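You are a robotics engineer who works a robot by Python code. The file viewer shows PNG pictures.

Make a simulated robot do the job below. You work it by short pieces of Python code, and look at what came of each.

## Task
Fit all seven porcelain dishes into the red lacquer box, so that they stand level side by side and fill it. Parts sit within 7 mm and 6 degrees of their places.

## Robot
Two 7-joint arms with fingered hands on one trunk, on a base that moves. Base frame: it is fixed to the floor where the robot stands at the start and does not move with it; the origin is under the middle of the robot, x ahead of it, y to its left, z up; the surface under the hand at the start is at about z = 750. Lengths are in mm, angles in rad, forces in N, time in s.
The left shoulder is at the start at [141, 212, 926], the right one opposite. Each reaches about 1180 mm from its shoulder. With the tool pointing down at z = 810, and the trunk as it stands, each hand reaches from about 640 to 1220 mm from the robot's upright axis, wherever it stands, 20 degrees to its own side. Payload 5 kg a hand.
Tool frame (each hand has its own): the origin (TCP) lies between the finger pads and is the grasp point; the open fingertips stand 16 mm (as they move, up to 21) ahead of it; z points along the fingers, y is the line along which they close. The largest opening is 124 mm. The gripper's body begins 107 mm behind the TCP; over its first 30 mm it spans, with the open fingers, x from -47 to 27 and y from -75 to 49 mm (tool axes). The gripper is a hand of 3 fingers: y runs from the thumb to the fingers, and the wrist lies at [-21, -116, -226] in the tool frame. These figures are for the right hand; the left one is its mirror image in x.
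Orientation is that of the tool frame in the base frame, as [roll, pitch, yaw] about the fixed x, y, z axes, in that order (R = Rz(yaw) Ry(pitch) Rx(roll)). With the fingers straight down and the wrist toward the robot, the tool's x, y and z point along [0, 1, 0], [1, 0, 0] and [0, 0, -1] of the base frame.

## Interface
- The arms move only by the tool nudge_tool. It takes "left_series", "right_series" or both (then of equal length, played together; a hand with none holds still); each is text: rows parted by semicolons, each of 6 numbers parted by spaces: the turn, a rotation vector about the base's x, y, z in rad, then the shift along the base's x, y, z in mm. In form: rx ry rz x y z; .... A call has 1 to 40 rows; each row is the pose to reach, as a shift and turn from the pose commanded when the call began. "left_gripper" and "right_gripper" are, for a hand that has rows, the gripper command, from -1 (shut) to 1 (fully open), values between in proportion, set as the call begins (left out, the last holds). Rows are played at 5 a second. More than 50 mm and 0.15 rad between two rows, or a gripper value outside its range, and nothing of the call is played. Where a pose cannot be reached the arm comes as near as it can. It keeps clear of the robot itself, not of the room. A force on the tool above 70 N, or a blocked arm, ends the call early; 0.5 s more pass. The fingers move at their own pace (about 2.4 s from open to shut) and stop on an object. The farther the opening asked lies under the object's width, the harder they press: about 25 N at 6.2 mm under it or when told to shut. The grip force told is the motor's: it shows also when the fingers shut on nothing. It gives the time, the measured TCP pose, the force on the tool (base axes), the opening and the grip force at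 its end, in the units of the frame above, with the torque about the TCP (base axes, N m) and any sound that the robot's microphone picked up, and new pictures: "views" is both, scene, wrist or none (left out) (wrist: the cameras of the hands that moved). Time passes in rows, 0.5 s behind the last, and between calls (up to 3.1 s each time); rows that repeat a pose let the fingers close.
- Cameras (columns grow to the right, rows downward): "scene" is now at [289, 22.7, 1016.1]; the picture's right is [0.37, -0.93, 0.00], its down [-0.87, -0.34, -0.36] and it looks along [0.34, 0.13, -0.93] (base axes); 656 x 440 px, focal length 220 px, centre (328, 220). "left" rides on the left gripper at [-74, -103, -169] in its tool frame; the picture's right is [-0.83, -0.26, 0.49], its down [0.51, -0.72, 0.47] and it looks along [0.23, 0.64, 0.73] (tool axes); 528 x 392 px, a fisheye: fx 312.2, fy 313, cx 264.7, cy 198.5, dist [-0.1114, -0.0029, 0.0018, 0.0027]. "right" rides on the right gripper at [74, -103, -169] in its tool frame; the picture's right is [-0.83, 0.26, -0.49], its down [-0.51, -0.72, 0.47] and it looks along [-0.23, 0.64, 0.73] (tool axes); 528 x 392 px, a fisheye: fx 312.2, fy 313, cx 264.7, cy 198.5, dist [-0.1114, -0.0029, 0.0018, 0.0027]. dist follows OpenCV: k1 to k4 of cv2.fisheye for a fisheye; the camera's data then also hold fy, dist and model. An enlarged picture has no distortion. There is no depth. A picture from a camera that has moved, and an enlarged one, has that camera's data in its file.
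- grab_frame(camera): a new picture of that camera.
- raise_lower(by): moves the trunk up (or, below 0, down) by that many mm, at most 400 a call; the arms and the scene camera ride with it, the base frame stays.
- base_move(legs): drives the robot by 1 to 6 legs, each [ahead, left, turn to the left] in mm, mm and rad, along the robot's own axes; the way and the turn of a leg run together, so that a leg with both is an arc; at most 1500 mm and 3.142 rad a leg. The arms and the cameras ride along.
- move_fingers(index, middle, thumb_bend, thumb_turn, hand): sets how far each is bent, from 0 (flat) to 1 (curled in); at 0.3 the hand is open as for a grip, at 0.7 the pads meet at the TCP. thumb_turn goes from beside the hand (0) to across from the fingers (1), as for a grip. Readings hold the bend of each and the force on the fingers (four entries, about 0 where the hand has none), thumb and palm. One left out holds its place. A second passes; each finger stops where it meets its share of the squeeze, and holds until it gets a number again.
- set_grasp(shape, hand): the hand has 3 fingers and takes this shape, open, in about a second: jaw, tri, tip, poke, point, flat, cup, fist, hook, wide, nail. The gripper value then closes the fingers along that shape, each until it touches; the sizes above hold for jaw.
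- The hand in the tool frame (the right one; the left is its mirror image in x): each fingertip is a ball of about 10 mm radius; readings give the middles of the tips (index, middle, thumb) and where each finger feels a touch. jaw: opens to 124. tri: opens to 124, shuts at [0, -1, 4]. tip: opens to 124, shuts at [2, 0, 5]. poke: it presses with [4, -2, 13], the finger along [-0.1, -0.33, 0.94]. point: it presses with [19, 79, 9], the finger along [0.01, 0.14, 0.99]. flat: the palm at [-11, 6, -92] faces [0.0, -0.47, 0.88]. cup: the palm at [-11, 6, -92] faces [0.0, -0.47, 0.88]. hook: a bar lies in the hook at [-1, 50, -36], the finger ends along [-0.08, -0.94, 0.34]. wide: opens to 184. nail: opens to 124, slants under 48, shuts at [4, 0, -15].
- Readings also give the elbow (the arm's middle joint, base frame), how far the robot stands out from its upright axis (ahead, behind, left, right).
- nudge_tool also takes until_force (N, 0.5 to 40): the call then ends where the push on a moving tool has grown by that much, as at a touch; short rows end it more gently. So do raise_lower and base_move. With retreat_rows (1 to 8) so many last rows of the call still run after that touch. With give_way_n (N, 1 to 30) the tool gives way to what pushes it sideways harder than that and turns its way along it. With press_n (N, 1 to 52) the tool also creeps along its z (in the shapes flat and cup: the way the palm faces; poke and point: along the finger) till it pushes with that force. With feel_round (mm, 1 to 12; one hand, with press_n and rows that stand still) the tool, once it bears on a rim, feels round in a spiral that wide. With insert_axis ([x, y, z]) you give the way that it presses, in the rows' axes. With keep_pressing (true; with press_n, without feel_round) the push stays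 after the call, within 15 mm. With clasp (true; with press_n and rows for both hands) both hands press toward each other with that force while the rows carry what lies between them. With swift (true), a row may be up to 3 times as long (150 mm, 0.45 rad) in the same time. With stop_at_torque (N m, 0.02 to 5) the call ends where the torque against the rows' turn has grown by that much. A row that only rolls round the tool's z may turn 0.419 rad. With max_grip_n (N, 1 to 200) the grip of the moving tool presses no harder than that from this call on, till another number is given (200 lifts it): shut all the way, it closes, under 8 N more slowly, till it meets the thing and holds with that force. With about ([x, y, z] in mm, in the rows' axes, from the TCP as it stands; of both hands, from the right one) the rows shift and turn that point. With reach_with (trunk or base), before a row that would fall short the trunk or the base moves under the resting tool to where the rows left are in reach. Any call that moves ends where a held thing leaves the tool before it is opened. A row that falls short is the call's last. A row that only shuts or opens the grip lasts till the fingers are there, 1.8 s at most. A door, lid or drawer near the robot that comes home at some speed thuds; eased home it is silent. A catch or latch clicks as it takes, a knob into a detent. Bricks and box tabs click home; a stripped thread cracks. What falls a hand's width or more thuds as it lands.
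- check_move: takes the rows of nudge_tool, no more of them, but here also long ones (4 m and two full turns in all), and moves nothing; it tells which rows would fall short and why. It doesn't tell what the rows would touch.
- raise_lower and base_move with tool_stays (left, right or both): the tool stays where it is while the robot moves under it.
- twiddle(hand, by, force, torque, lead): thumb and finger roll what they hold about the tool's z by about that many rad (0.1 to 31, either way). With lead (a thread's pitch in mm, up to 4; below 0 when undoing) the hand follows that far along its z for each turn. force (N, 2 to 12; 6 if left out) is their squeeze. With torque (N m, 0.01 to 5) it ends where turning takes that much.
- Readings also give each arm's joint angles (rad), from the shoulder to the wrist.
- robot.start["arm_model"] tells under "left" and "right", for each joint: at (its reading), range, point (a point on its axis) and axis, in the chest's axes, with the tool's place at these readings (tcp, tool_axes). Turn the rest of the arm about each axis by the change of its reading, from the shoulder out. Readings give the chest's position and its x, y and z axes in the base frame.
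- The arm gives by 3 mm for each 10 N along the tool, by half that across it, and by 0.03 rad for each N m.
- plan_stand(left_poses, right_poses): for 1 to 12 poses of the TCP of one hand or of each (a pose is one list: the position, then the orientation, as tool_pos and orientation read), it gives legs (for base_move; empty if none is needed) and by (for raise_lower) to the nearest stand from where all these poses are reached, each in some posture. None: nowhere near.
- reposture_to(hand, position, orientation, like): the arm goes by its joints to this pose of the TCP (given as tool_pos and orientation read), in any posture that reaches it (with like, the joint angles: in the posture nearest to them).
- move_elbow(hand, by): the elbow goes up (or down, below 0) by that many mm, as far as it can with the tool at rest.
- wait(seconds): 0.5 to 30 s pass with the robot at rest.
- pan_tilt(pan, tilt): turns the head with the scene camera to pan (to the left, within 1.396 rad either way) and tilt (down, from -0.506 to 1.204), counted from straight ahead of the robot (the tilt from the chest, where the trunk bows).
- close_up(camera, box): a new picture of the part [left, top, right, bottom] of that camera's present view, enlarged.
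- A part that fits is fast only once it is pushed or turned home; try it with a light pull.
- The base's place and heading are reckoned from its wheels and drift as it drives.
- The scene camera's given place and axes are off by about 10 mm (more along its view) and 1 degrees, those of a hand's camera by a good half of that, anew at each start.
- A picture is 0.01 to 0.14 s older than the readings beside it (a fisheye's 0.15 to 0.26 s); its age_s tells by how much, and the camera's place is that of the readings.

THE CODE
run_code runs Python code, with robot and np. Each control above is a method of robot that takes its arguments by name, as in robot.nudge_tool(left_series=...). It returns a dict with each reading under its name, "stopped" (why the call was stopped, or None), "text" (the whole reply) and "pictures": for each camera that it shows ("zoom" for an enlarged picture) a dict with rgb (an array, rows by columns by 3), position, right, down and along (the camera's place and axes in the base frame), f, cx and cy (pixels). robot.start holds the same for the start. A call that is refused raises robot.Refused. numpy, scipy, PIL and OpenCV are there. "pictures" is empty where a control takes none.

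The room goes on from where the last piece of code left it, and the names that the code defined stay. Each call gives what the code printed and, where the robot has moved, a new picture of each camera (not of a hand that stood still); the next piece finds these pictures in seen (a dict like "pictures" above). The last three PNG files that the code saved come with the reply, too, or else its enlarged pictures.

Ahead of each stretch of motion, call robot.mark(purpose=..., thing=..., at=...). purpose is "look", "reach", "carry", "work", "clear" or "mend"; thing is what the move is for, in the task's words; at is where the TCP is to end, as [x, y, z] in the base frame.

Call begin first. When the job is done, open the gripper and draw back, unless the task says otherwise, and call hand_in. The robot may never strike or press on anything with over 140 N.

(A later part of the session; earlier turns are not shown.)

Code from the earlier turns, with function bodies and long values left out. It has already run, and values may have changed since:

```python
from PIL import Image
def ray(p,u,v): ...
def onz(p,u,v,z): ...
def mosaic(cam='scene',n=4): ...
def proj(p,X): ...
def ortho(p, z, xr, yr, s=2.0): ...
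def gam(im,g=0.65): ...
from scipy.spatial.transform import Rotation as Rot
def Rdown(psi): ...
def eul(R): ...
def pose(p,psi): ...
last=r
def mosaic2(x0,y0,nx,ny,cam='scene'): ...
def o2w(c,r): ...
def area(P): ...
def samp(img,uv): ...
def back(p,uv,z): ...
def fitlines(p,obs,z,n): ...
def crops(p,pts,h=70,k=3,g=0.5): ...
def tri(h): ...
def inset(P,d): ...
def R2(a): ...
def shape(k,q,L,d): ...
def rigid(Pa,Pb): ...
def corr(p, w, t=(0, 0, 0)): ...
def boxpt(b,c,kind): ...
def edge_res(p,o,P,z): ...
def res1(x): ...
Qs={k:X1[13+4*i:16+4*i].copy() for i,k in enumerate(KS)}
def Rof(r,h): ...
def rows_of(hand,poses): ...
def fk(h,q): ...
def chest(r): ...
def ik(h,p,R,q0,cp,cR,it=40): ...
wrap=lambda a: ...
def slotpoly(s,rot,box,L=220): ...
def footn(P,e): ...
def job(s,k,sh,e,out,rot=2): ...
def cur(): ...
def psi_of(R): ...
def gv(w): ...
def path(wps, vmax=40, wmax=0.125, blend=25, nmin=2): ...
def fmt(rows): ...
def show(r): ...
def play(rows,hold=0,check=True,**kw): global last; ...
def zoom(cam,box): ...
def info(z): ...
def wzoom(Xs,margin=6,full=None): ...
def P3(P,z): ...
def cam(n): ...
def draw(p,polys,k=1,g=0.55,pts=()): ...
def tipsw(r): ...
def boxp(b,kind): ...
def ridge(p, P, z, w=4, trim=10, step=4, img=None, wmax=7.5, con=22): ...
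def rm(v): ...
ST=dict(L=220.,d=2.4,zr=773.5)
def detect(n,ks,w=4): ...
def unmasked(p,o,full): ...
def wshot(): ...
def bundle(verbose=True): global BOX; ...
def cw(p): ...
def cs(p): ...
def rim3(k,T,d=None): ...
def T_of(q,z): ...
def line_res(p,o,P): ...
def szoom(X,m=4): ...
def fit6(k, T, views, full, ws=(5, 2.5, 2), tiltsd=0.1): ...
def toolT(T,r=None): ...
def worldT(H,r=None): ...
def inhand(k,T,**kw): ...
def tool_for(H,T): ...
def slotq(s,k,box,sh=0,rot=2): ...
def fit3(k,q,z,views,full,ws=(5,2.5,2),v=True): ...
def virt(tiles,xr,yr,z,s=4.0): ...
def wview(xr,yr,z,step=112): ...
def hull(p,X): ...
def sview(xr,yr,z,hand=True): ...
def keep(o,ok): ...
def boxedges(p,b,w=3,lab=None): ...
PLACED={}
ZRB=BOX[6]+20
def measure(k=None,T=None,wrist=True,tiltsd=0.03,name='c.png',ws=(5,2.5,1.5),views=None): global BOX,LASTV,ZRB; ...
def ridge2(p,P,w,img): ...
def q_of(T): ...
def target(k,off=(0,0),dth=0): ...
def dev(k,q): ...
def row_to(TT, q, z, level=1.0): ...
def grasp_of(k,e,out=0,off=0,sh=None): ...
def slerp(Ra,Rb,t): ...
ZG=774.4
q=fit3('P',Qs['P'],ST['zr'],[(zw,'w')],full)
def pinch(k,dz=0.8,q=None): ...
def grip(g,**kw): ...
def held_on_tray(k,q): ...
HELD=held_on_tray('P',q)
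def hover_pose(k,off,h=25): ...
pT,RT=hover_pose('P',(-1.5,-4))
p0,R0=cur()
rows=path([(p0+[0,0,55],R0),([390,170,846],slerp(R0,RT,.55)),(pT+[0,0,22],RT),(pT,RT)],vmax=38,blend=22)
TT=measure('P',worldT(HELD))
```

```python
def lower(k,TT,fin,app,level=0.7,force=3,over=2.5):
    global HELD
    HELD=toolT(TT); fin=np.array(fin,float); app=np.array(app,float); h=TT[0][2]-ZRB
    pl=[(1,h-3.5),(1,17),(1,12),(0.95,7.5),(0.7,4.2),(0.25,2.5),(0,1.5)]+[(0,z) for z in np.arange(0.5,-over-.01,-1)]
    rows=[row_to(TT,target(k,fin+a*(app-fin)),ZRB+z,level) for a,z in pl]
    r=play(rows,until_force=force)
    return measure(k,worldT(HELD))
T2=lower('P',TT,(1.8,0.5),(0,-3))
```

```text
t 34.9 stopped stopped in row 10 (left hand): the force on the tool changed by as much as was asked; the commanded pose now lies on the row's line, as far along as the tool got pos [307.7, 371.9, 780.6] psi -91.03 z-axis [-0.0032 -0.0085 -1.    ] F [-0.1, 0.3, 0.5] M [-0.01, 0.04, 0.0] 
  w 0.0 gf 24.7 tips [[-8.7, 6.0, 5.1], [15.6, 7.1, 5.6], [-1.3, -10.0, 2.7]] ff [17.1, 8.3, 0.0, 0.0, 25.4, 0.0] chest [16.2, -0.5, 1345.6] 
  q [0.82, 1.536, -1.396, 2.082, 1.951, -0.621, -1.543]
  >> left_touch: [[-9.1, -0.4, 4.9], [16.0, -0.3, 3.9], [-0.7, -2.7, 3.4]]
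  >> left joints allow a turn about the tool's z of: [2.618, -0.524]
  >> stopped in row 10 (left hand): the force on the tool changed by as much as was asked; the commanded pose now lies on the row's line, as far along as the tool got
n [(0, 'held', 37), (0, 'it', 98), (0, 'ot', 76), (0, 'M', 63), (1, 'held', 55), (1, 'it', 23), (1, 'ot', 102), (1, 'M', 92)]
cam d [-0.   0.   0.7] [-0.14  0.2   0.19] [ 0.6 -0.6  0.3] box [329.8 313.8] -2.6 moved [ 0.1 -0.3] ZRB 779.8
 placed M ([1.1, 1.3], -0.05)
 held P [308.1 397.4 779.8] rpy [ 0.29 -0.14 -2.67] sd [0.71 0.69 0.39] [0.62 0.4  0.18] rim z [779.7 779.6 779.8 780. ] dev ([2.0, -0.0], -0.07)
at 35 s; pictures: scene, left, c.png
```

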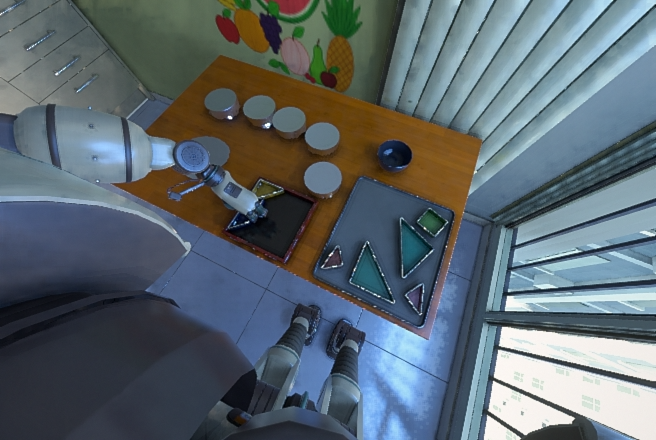

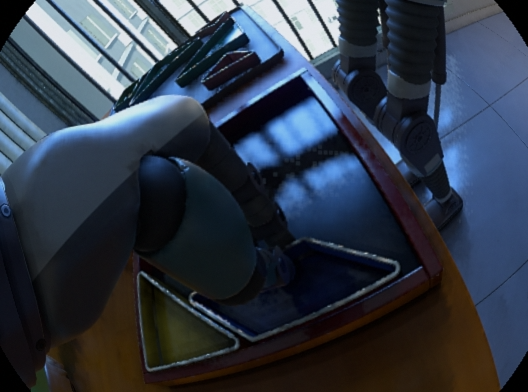

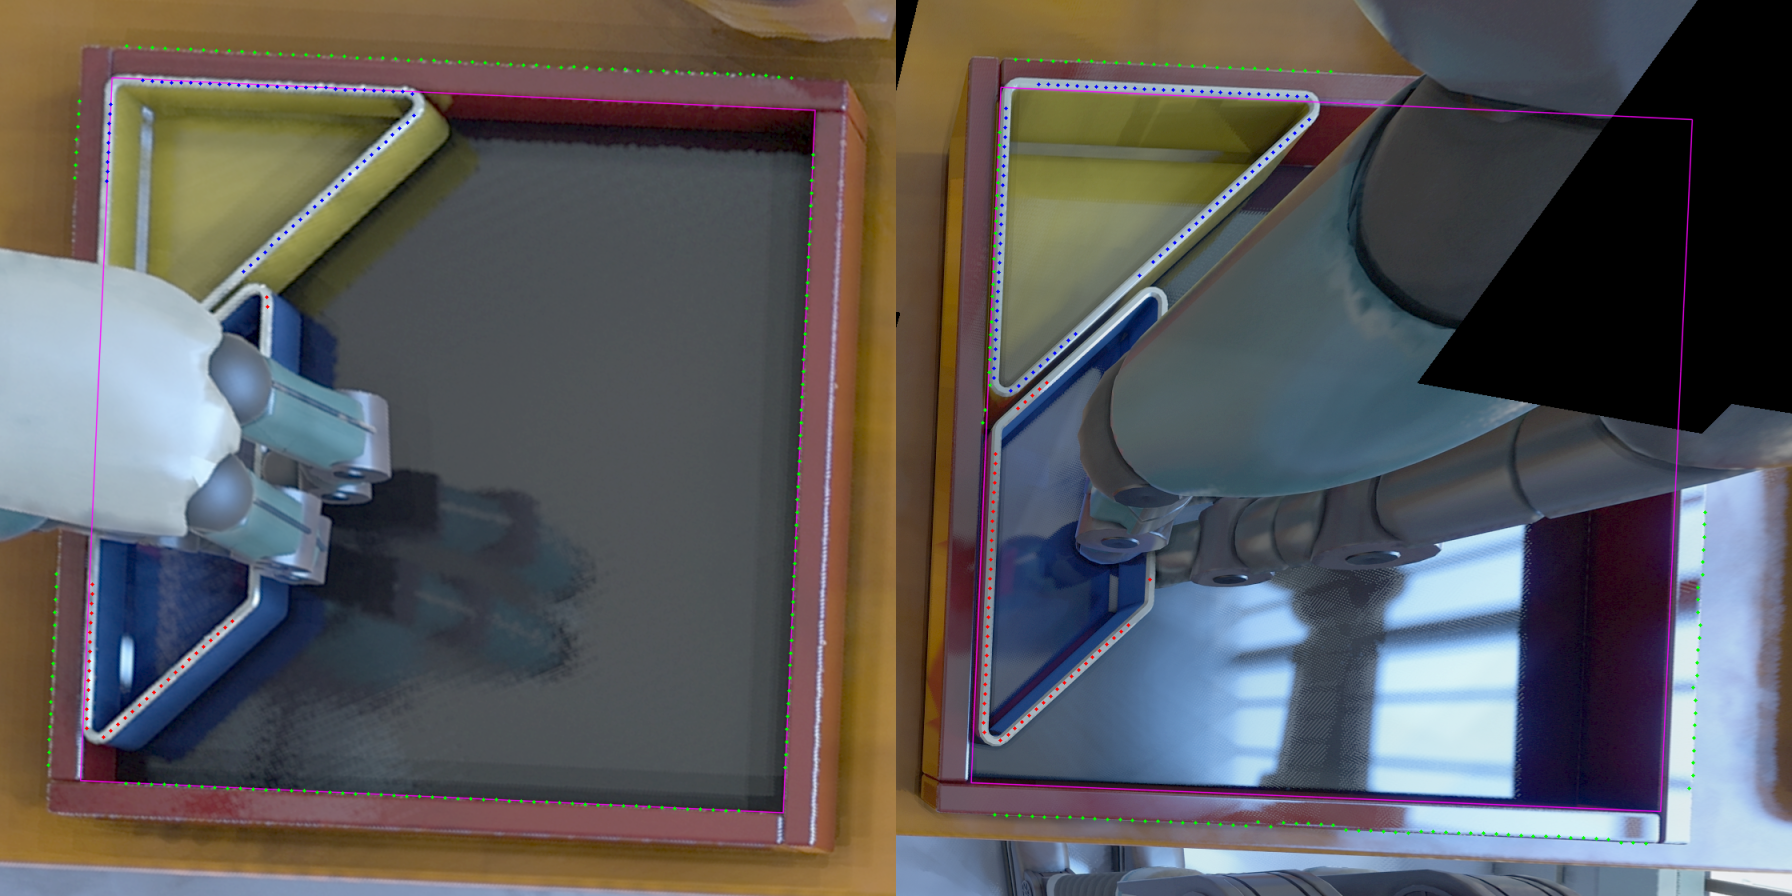

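```python
def release(k,T2,thing,w=18):
    PLACED[k]=q_of(T2); robot.mark(purpose='clear',thing=thing,at=cur()[0].round().tolist()); return grip(gv(w))
def reach(k,e,thing,out=0,off=0,via=None,zg=None,up=38):
    g,pg=grasp_of(k,e,out,off); p0,R0=cur(); Rg=Rdown(pg); zg=zg or ZG
    robot.mark(purpose='reach',thing=thing,at=np.r_[g,zg].round().tolist())
    w=[(p0+[0,0,up],R0)]+([(via,slerp(R0,Rg,.5))] if via is not None else [])+[(np.r_[g,zg+45],Rg),(np.r_[g,zg],Rg)]
    rows=path(w,vmax=40,blend=16); print('to',g.round(1),np.degrees(pg).round(1),(rows[[0,1,2,-4,-3,-2,-1],3:]+p0).round().tolist())
    r=play(rows)
    full=wshot(); zw=wzoom(rim3(k,T_of(Qs[k],ST['zr']),-10),full=full)
    q=fit3(k,Qs[k],ST['zr'],[(zw,'w')],full); print(rim3(k,toolT(T_of(q,ST['zr']))).round(1)); return q
r=release('P',T2,'parallelogram dish',17)
assert r['left_gripper_width']>10
q=reach('S1',2,'small triangle dish',0,-3,up=42)
measure(wrist=False)
```

```text
t 36.6 stopped None pos [307.9, 372.0, 780.6] psi -91.03 z-axis [-0.0021 -0.0066 -1.    ] F [0.5, 0.5, 1.8] M [0.05, 0.01, 0.01] 
  w 18.5 gf 0.2 tips [[-9.0, 18.7, 4.8], [15.9, 18.7, 4.9], [0.0, -20.9, 2.5]] ff [0.0, 0.1, 0.0, 0.1, 0.8, 0.0] chest [16.3, -0.5, 1345.6] 
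  q [0.82, 1.536, -1.396, 2.084, 1.948, -0.62, -1.541]
  >> left_mean force: [-0.2, 0.12, 0.57]
  >> left_touch: [-, -, [-5.3, -25.0, 15.7]]
  >> right_mean force: [-0.09, -0.06, -0.08]
  >> left joints allow a turn about the tool's z of: [2.618, -0.524]
to [256.6  52.8] -147.6 [[308.0, 372.0, 791.0], [308.0, 370.0, 817.0], [302.0, 335.0, 822.0], [260.0, 73.0, 820.0], [257.0, 53.0, 802.0], [257.0, 53.0, 782.0], [257.0, 53.0, 774.0]]
t 39.7 stopped None pos [255.7, 53.1, 775.8] psi -147.64 z-axis [-0.0106 -0.0031 -0.9999] F [-0.7, -0.2, -0.1] M [-0.03, 0.02, 0.0] 
  w 16.8 gf 0.0 tips [[-9.2, 18.2, 5.2], [14.8, 17.9, 5.4], [0.2, -18.9, 2.7]] ff [0.0, 0.0, 0.0, 0.1, 0.1, 0.0] chest [16.3, -0.7, 1345.7] 
  q [0.972, 0.787, -1.494, 2.182, 1.391, -1.257, -1.297]
  >> left joints allow a turn about the tool's z of: [3.142, -3.316]
S1 fit3 n [[7, 20, 6]] med 0.12 [277.8  62. ] 167.25
[[ 27.8   0.2   1.4]
 [ 27.9 -69.4   0.7]
 [-41.8   0.    1.7]]
n [(0, 'it', 89), (0, 'ot', 28), (0, 'P', 62)]
cam d [-0.   0.   0.4] [0. 0. 0.] [ 0. -0.  0.] box [330.6 313.9] -2.64 moved [0.8 0. ] ZRB 779.8
 placed M ([0.3, 1.3], -0.01)
 placed P ([2.2, -0.3], 0.34)
at 40 s; pictures: scene, left, c.png
```

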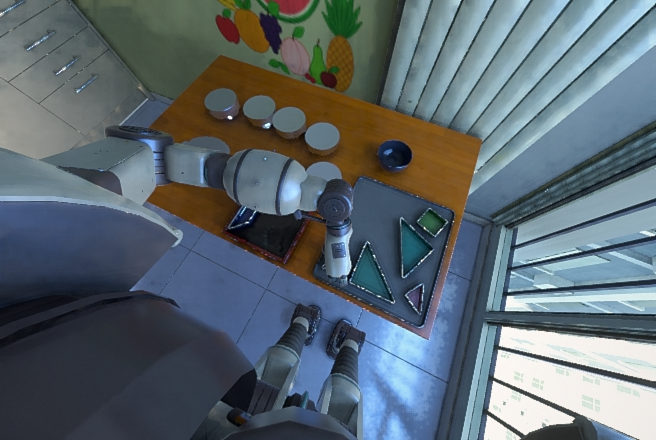

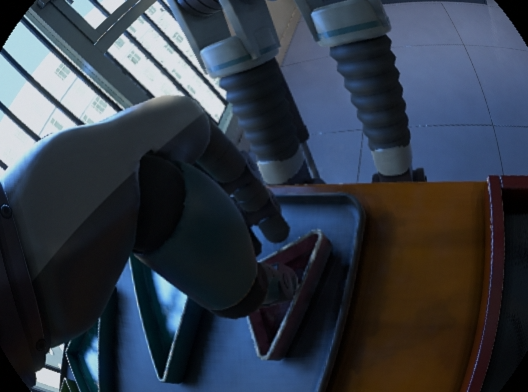

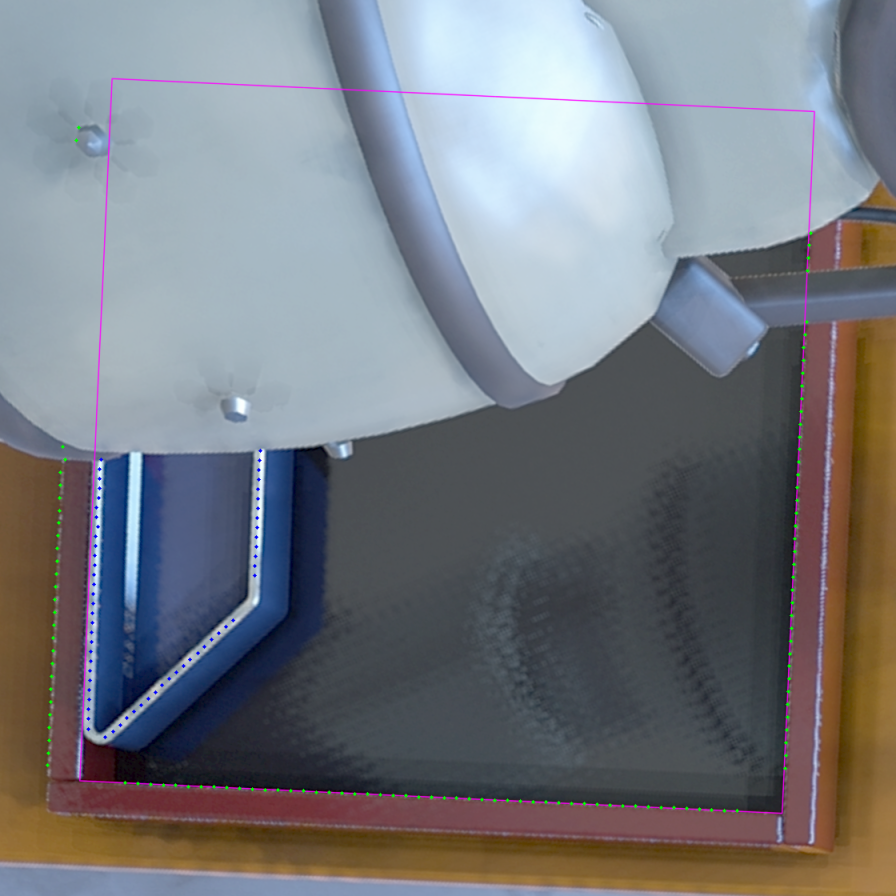

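```python
def pinch(k,q,dz):
    P=rim3(k,toolT(T_of(q,ST['zr']))); e=np.argmin([abs(P[i,1])+abs(P[(i+1)%len(P),1]) for i in range(len(P))]); a,b=P[e],P[(e+1)%len(P)]
    y=a[1]+(b[1]-a[1])*(0-a[0])/(b[0]-a[0]); d=cur()[1][:,1]*(y-0.3)*0.7; print('wall y',y.round(1))
    if np.linalg.norm(d)<0.9 and abs(dz)<0.3: r=grip(-1)
    else: r=play([np.r_[0,0,0,d[:2],dz]],hold=4,left_gripper=-1,check=False)
    return held_on_tray(k,q)
HELD=pinch('S1',q,-1.3)
def carry(k,off,thing,via=None,up=42,h=25):
    ff=last['left_finger forces']; assert last['left_gripper_force']>15 and ff[4]>8
    pT,RT=hover_pose(k,off,h); p0,R0=cur(); print(pT,np.degrees(psi_of(RT)))
    robot.mark(purpose='carry',thing=thing,at=(pT-[0,0,h]).round().tolist())
    w=[(p0+[0,0,up],R0)]+([(via,slerp(R0,RT,.55))] if via is not None else [])+[(pT+[0,0,15],RT),(pT,RT)]
    r=play(path(w,vmax=36,wmax=0.11,blend=18),hold=1)
    return measure(k,worldT(HELD))
```

```text
wall y 0.1
t 41.1 stopped None pos [255.5, 53.1, 773.4] psi -147.64 z-axis [-0.0089 -0.0021 -1.    ] F [-0.7, 1.4, 2.1] M [0.03, -0.06, 0.04] 
  w 0.0 gf 24.9 tips [[-15.6, 3.6, 5.1], [14.7, 8.5, 4.4], [-0.2, -11.7, 3.2]] ff [16.6, 9.2, 0.0, 0.1, 29.4, 0.0] chest [16.3, -0.5, 1345.7] 
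  q [0.97, 0.785, -1.496, 2.18, 1.388, -1.255, -1.297]
  >> left_mean force: [-0.21, -0.09, 1.79]
  >> left_touch: [[-15.6, -2.9, 3.7], [16.1, 1.1, 3.9], [-2.9, -5.8, 5.1]]
  >> right_mean force: [-0.02, -0.13, -0.26]
  >> left joints allow a turn about the tool's z of: [3.142, -3.316]
S1 fit3 n [[7, 21, 3]] med 0.09 [279.9  63.5] 166.9
[[ 27.7  -2.5  -1. ]
 [ 28.2 -72.   -1.6]
 [-41.9  -3.   -0.8]]
at 41 s; pictures: scene, left, 250_zoom.png
```

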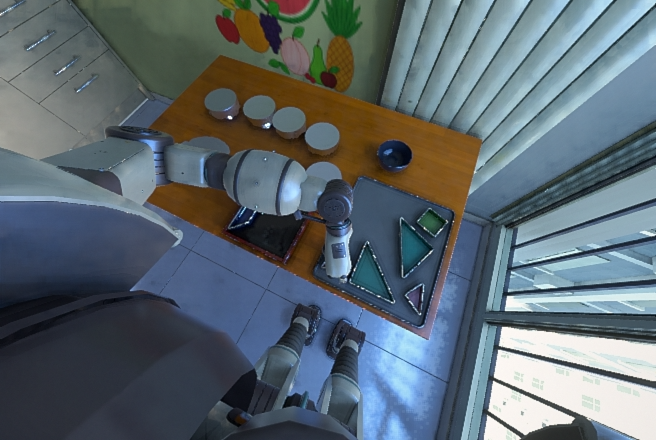

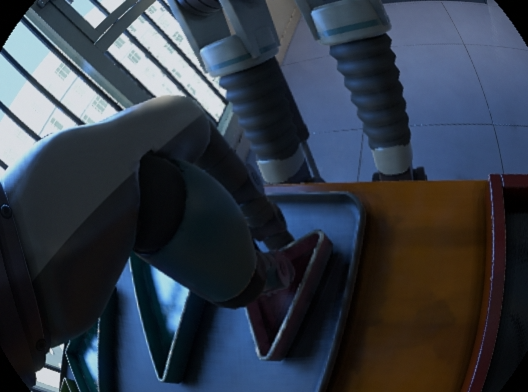

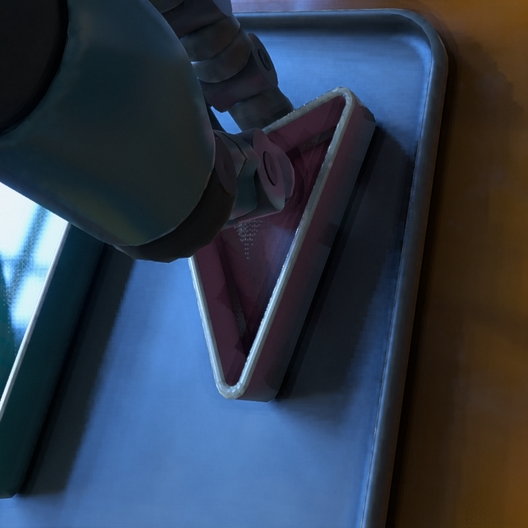

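```python
last=robot.wait(seconds=0.5); show(last)
full=wshot(); T=T_of(q,ST['zr']); zw=wzoom(rim3('S1',T,-15),full=full); zs=szoom(rim3('S1',T,-8))
q2=fit3('S1',q,ST['zr'],[(zw,'w')],full,ws=(7,4,2)); print(rim3('S1',toolT(T_of(q2,ST['zr']))).round(1))
Image.fromarray(np.hstack([draw(cw(zw),[rim3('S1',T_of(q2,ST['zr']))],880/528,0.5,pts=tipsw(last)),draw(cs(zs),[rim3('S1',T_of(q2,ST['zr']))],2,0.5,pts=tipsw(last))[:,200:1100]])).save('c.png')
```

```text
t 41.6 stopped None pos [255.1, 53.4, 773.7] psi -147.64 z-axis [-0.0089 -0.0021 -1.    ] F [0.1, 1.9, 2.1] M [0.05, 0.05, -0.02] 
  w 0.0 gf 25.8 tips [[-13.7, 3.1, 5.1], [15.7, 7.7, 5.5], [0.7, -12.1, 2.9]] ff [14.3, 9.3, 0.0, 0.0, 25.0, 0.0] chest [16.1, -0.4, 1345.7] 
  q [0.97, 0.787, -1.496, 2.18, 1.389, -1.257, -1.297]
  >> left_mean force: [0.23, 0.75, 1.88]
  >> left_touch: [[-12.1, -2.9, 4.9], [17.0, 0.4, 4.5], [0.0, -5.3, 4.9]]
  >> right_mean force: [-0.12, -0.15, 0.06]
S1 fit3 n [[5, 18, 4]] med 0.07 [281.7  59.9] 157.42
[[ 27.9   1.3  -0.6]
 [ 39.9 -67.2  -1.3]
 [-40.7 -10.7  -0.5]]
at 42 s; pictures: scene, c.png
```

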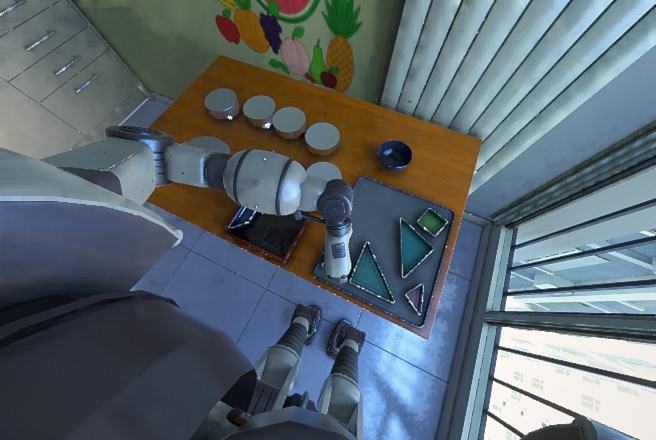

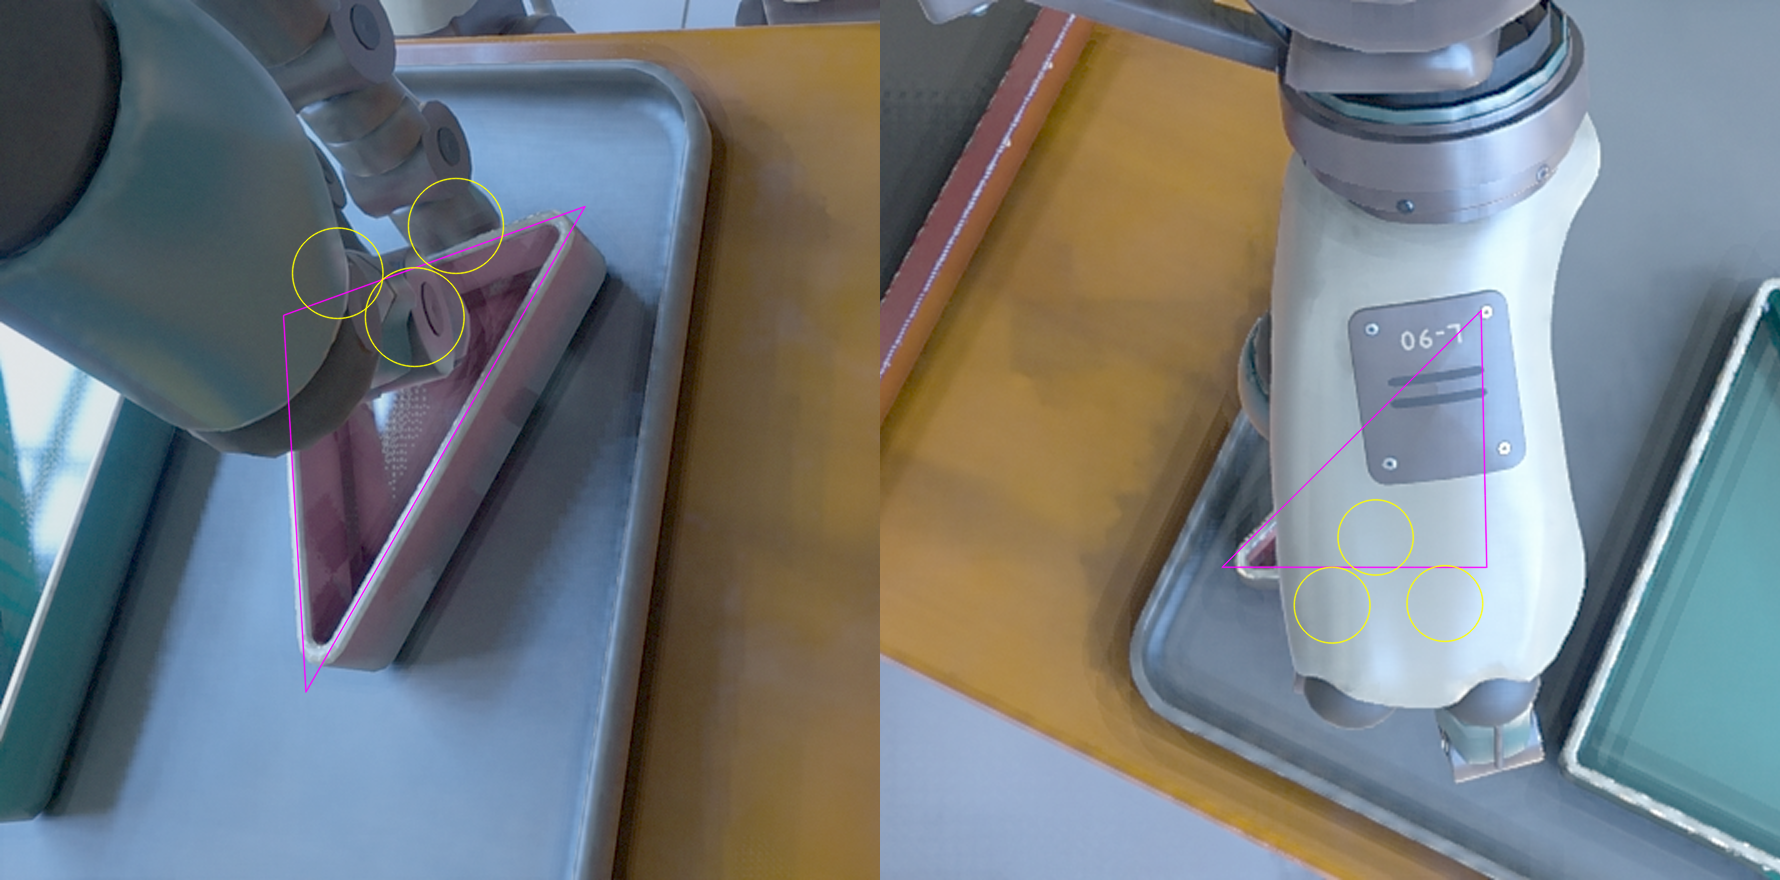

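```python
HELD=toolT(T_of(q2,ST['zr']))
TT=carry('S1',(-1.5,-3),'small triangle dish',up=44)
```

```text
[307.88434225 332.42244342 804.19021006] -127.70210701463552
t 44.3 stopped None pos [309.7, 331.3, 804.8] psi -127.87 z-axis [-0.0008  0.0039 -1.    ] F [0.4, 0.2, 0.1] M [-0.03, 0.02, -0.01] 
  w 0.0 gf 24.6 tips [[-5.0, 5.1, 4.4], [14.8, 6.2, 4.2], [-0.1, -11.6, 3.6]] ff [17.0, 5.8, 0.0, 0.1, 22.9, 0.0] chest [16.0, -0.5, 1345.3] 
  q [0.908, 1.382, -1.325, 2.114, 1.768, -1.098, -1.737]
  >> left_touch: [[-5.0, -1.2, 5.5], [15.2, -1.8, 4.4], [0.0, -3.8, 3.2]]
  >> left joints allow a turn about the tool's z of: [2.618, -1.047]
n [(0, 'it', 98), (0, 'ot', 76), (0, 'M', 55), (0, 'P', 40), (1, 'held', 13), (1, 'it', 35), (1, 'ot', 99), (1, 'M', 61), (1, 'P', 98)]
cam d [-0.  -0.1  0.8] [-0.11  0.32  0.13] [0.3 0.7 0.1] box [330.1 313.6] -2.61 moved [-0.5 -0.2] ZRB 779.5
 placed M ([1.2, 1.4], -0.03)
 placed P ([1.9, 0.1], 0.43)
 held S1 [326.7 348.6 805.8] rpy [  -0.68    0.09 -176.72] sd [1.27 2.23 2.95] [1.7  1.7  2.51] rim z [805.4 806.  805.9] dev ([-5.0, -1.9], 5.89)
at 44 s; pictures: scene, left, c.png
```

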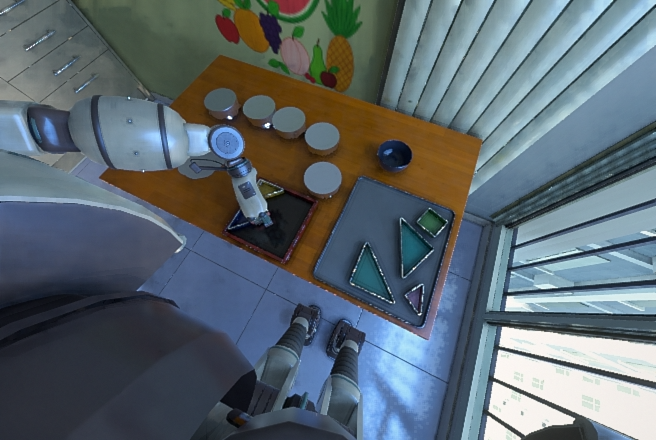

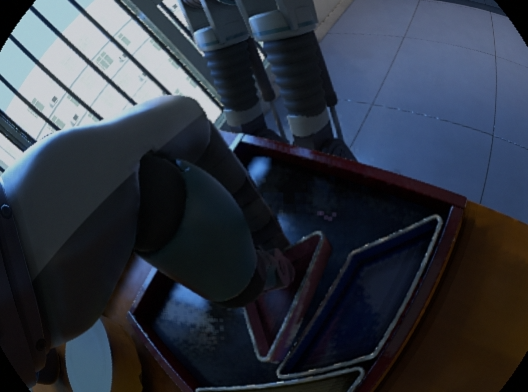

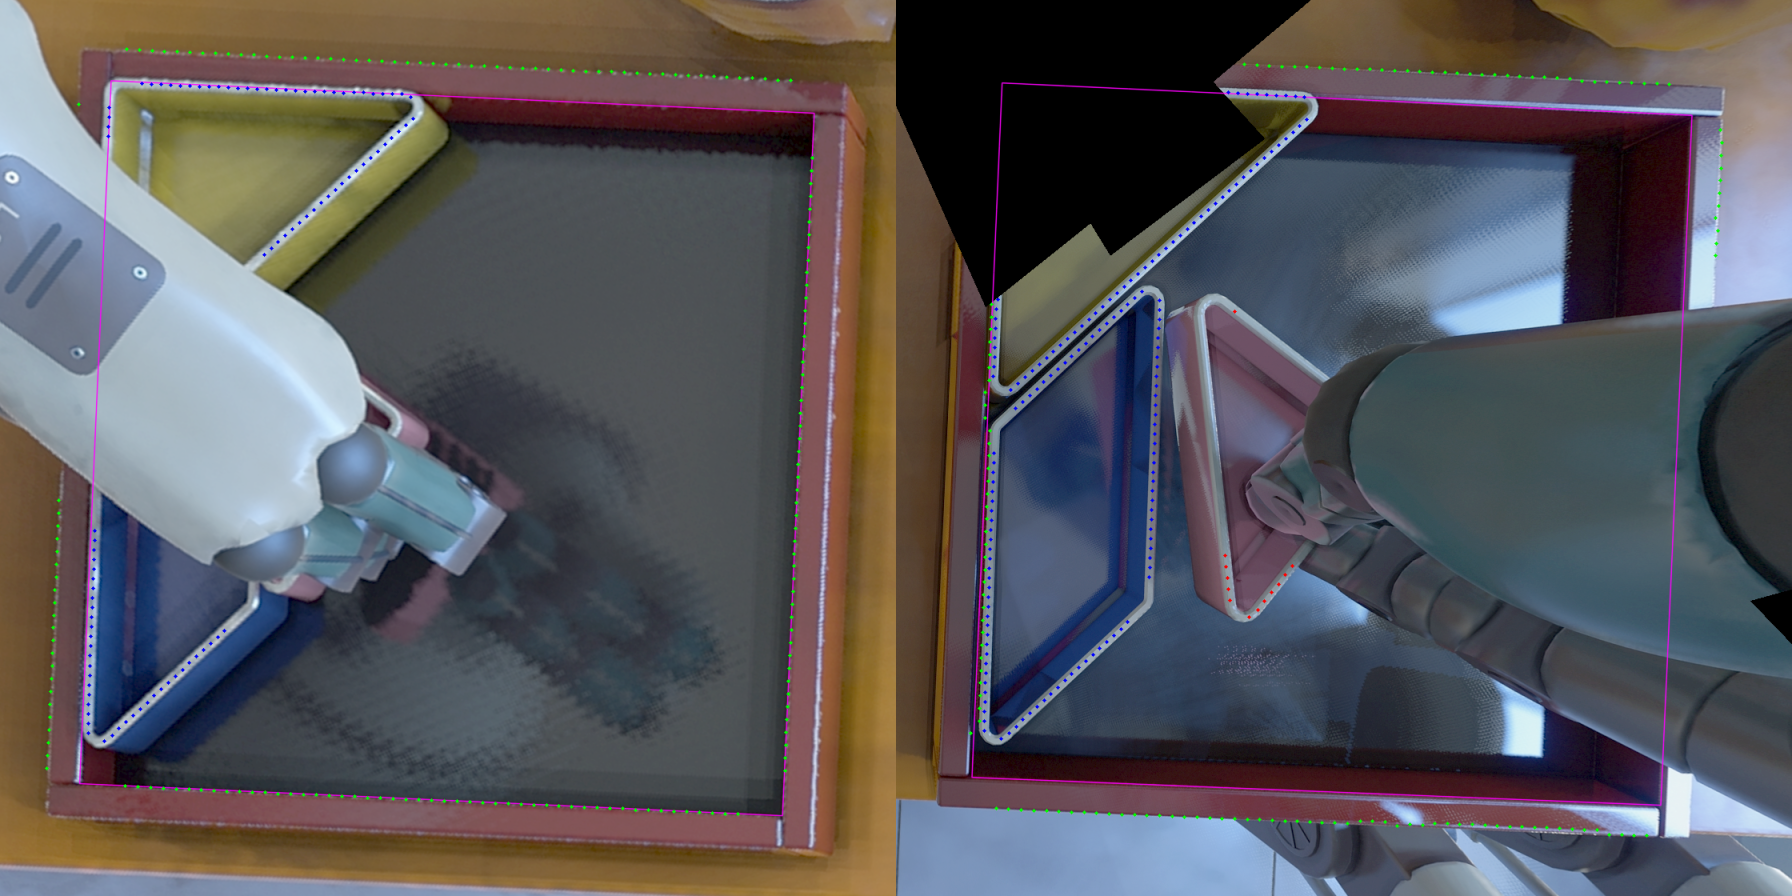

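```python
def Hsquare(H0,y=-2.5):
    return H0
Tg=worldT(HELD); p0,R0=cur(); D=Rot.from_euler('z',np.radians(10.5))
Tg=(p0+D.apply(Tg[0]-p0),D.as_matrix()@Tg[1])
TT=measure('S1',Tg,views=LASTV,ws=(5,4,2.5,1.5)); print(rim3('S1',toolT(TT)).round(1))
```

```text
n [(0, 'it', 98), (0, 'ot', 76), (0, 'M', 55), (0, 'P', 41), (1, 'held', 37), (1, 'it', 32), (1, 'ot', 99), (1, 'M', 61), (1, 'P', 90)]
cam d [-0.  -0.1  0.7] [-0.1   0.34  0.15] [0.2 0.8 0.2] box [330.1 313.6] -2.61 moved [-0.1 -0. ] ZRB 779.3
 placed M ([1.3, 1.5], -0.04)
 placed P ([1.9, 0.2], 0.45)
 held S1 [326.9 350.2 805.5] rpy [  -0.16    0.5  -173.71] sd [0.82 1.03 1.12] [1.57 1.68 0.93] rim z [805.4 806.  805.1] dev ([-4.9, -0.2], 8.89)
[[ 25.1  -1.6  -0.7]
 [ 26.1 -71.2  -1.1]
 [-44.5  -2.6  -0.2]]
at 44 s; pictures: c.png
```

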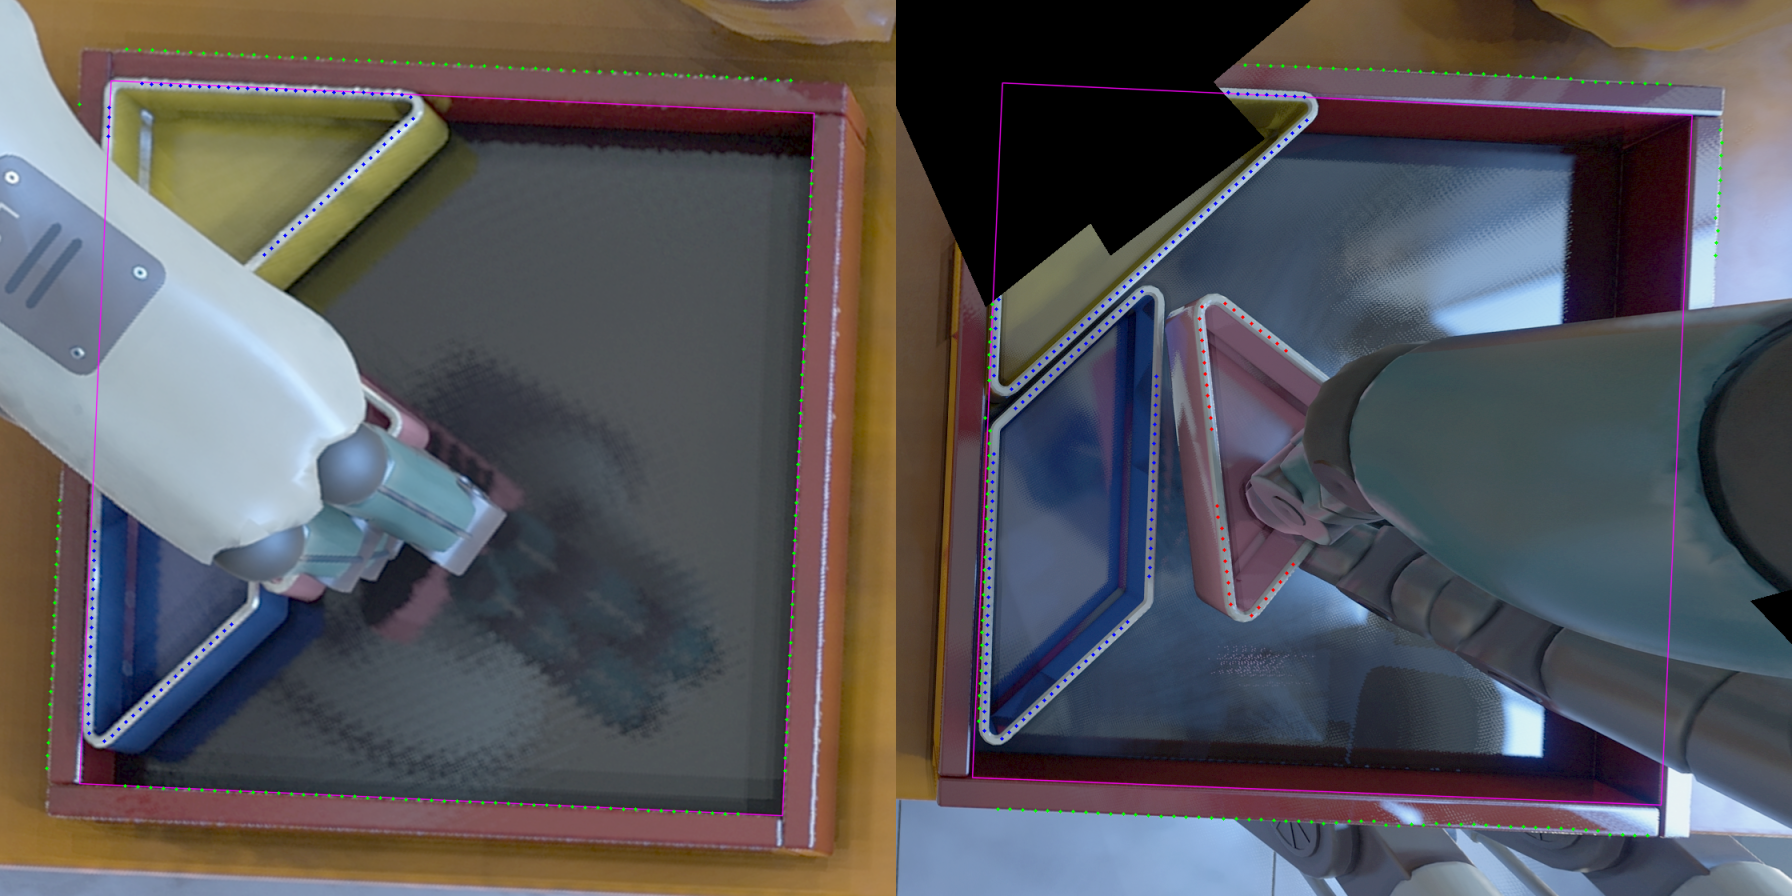

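```python
HELD=toolT(TT)
end=row_to(TT,target('S1',(-1.5,-4)),ZRB+23,0)
rows=[end*0.4,end*0.85]+[row_to(TT,target('S1',(-1.5,-4)),ZRB+z,0) for z in(21,13,6,3.5,3)]
r=play(rows)
TT=measure('S1',worldT(HELD),ws=(5,4,2.5,1.5)); print(rim3('S1',toolT(TT)).round(1))
```

```text
t 45.9 stopped None pos [308.2, 331.9, 780.1] psi -136.87 z-axis [ 0.0019  0.0032 -1.    ] F [0.5, -0.3, -0.1] M [0.02, 0.04, 0.0] 
  w 0.0 gf 25.3 tips [[-5.0, 5.1, 4.4], [14.8, 6.2, 4.2], [-0.1, -11.6, 3.6]] ff [17.3, 6.4, 0.0, 0.1, 24.4, 0.1] chest [15.8, 0.2, 1346.7] 
  q [0.946, 1.321, -1.386, 2.068, 1.723, -1.171, -1.834]
  >> left_touch: [[-5.1, -0.6, 5.0], [14.7, -1.4, 4.1], [0.1, -3.7, 3.4]]
  >> left joints allow a turn about the tool's z of: [2.443, -1.222]
n [(0, 'it', 98), (0, 'ot', 73), (0, 'M', 49), (0, 'P', 40), (1, 'held', 35), (1, 'it', 32), (1, 'ot', 96), (1, 'M', 48), (1, 'P', 68)]
cam d [ 0.  -0.   0.7] [-0.1   0.16  0.11] [-0.3  0.3  0.8] box [330.  313.6] -2.62 moved [-0.1 -0.1] ZRB 779.3
 placed M ([1.3, 1.4], -0.04)
 placed P ([1.9, 0.2], 0.48)
 held S1 [330.3 345.5 782.4] rpy [  0.11   0.69 177.24] sd [0.82 1.03 1.12] [1.58 1.69 0.94] rim z [782.4 782.9 781.8] dev ([-1.1, -4.7], -0.14)
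[[ 28.3  -1.6  -2.4]
 [ 29.4 -71.2  -2.6]
 [-41.2  -2.7  -1.6]]
at 46 s; pictures: scene, left, c.png
```

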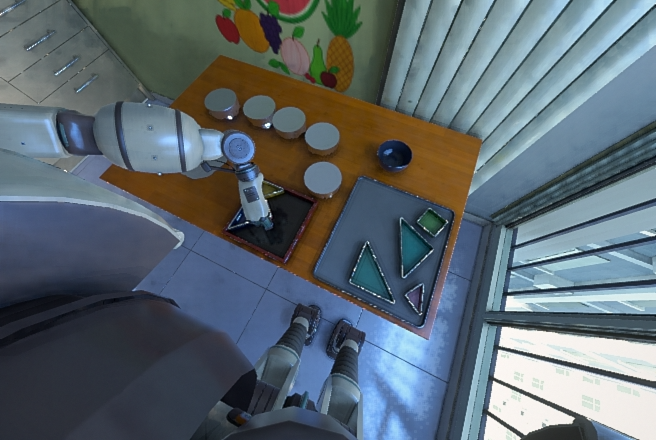

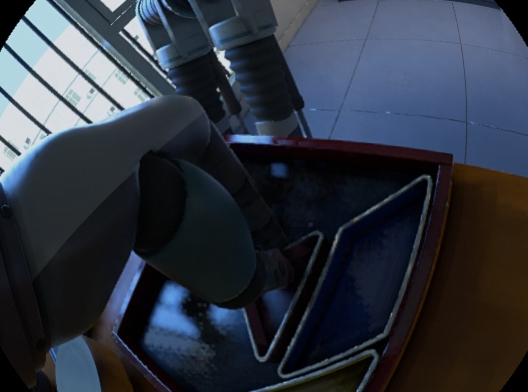

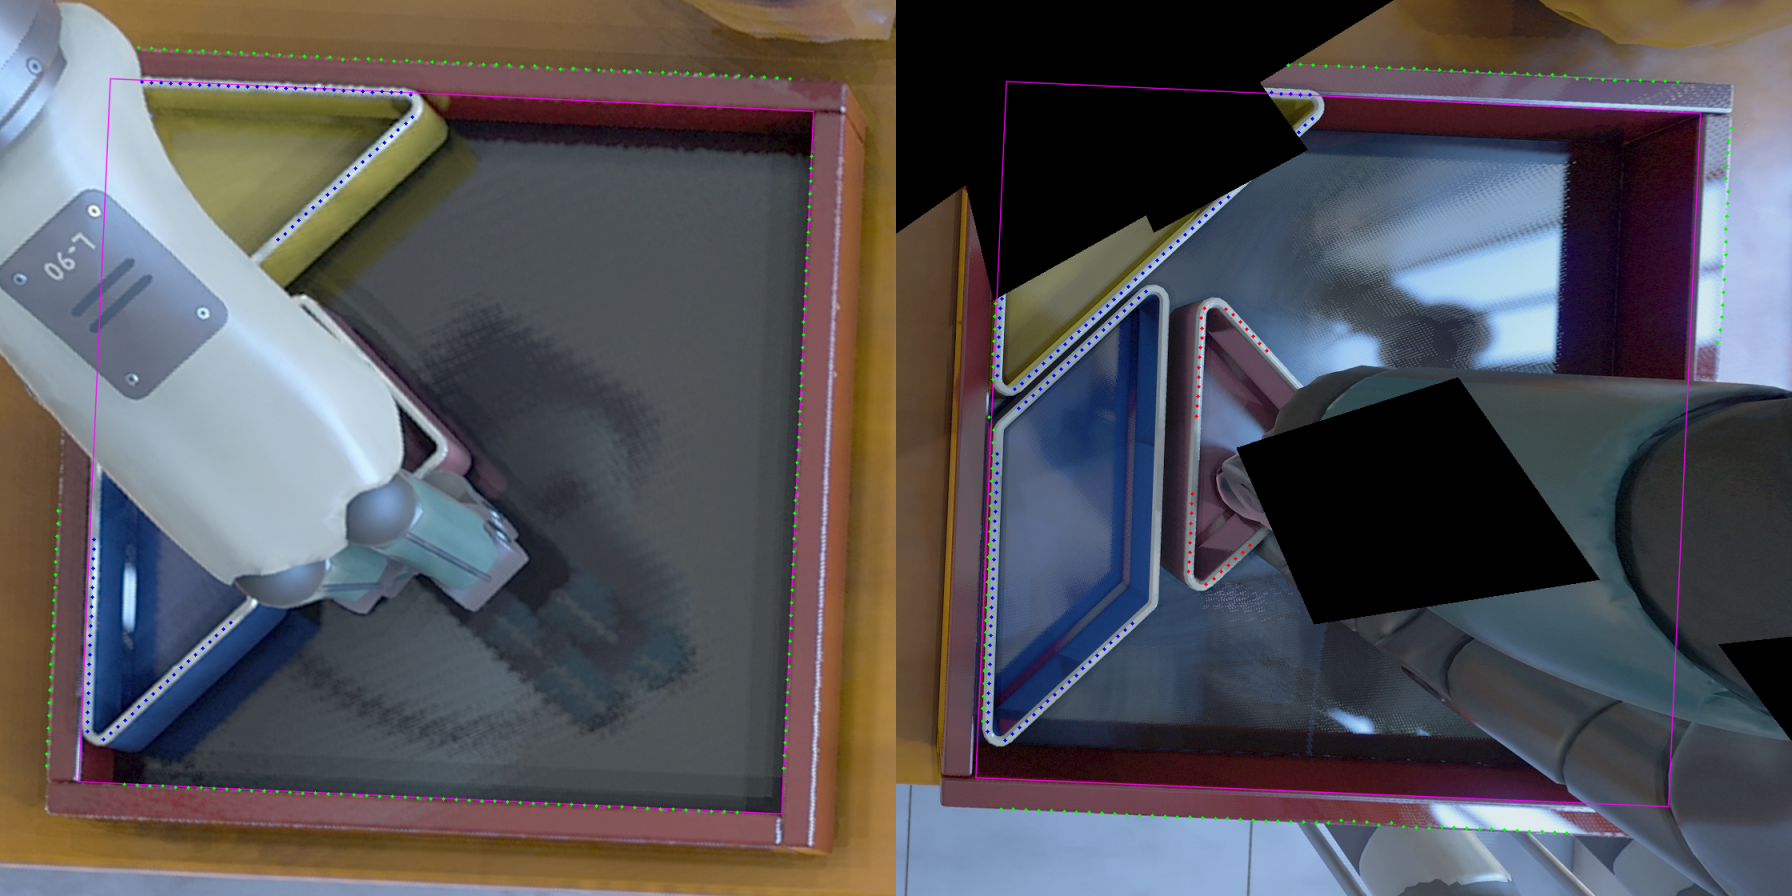

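```python
HELD=toolT(TT)
pl=[((-1.3,-2.5),2.6),((-1.5,-0.3),2.1),((-1.5,1.0),1.6),((-1.5,1.2),0.7),((-1.5,1.2),-0.3),((-1.5,1.2),-1.3),((-1.5,1.2),-2.3)]
r=play([row_to(TT,target('S1',o,np.radians(0.3)),ZRB+z,0) for o,z in pl],until_force=2.5)
T2=measure('S1',worldT(HELD))
```

```text
t 47.2 stopped stopped in row 4 (left hand): the force on the tool changed by as much as was asked; the commanded pose now lies on the row's line, as far along as the tool got pos [308.5, 335.2, 780.7] psi -136.35 z-axis [-0.003   0.0054 -1.    ] F [-0.4, -0.5, 2.1] M [0.02, 0.07, -0.03] 
  w 0.0 gf 25.3 tips [[-4.1, 5.9, 4.6], [14.8, 6.2, 4.2], [1.4, -11.5, 2.7]] ff [17.7, 6.2, 0.1, 0.0, 24.0, 0.0] chest [15.8, 0.2, 1346.6] 
  q [0.942, 1.326, -1.384, 2.065, 1.73, -1.168, -1.838]
  >> left_touch: [[-3.9, -1.5, 5.4], [16.0, -0.8, 4.0], [1.5, -3.7, 3.2]]
  >> left joints allow a turn about the tool's z of: [2.443, -1.222]
  >> stopped in row 4 (left hand): the force on the tool changed by as much as was asked; the commanded pose now lies on the row's line, as far along as the tool got
n [(0, 'it', 98), (0, 'ot', 74), (0, 'M', 50), (0, 'P', 39), (1, 'held', 34), (1, 'it', 33), (1, 'ot', 96), (1, 'M', 52), (1, 'P', 67)]
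cam d [-0.1 -0.   0.7] [-0.07  0.21  0.1 ] [0.9 0.2 1.9] box [330.  313.8] -2.6 moved [-0.1  0.3] ZRB 779.3
 placed M ([1.3, 1.4], -0.07)
 placed P ([1.9, 0.2], 0.48)
 held S1 [329.1 349.5 781.8] rpy [  0.01   0.45 179.19] sd [0.82 1.03 1.13] [1.61 1.69 0.94] rim z [781.8 782.1 781.4] dev ([-2.4, -1.1], 1.79)
at 47 s; pictures: scene, left, c.png
```

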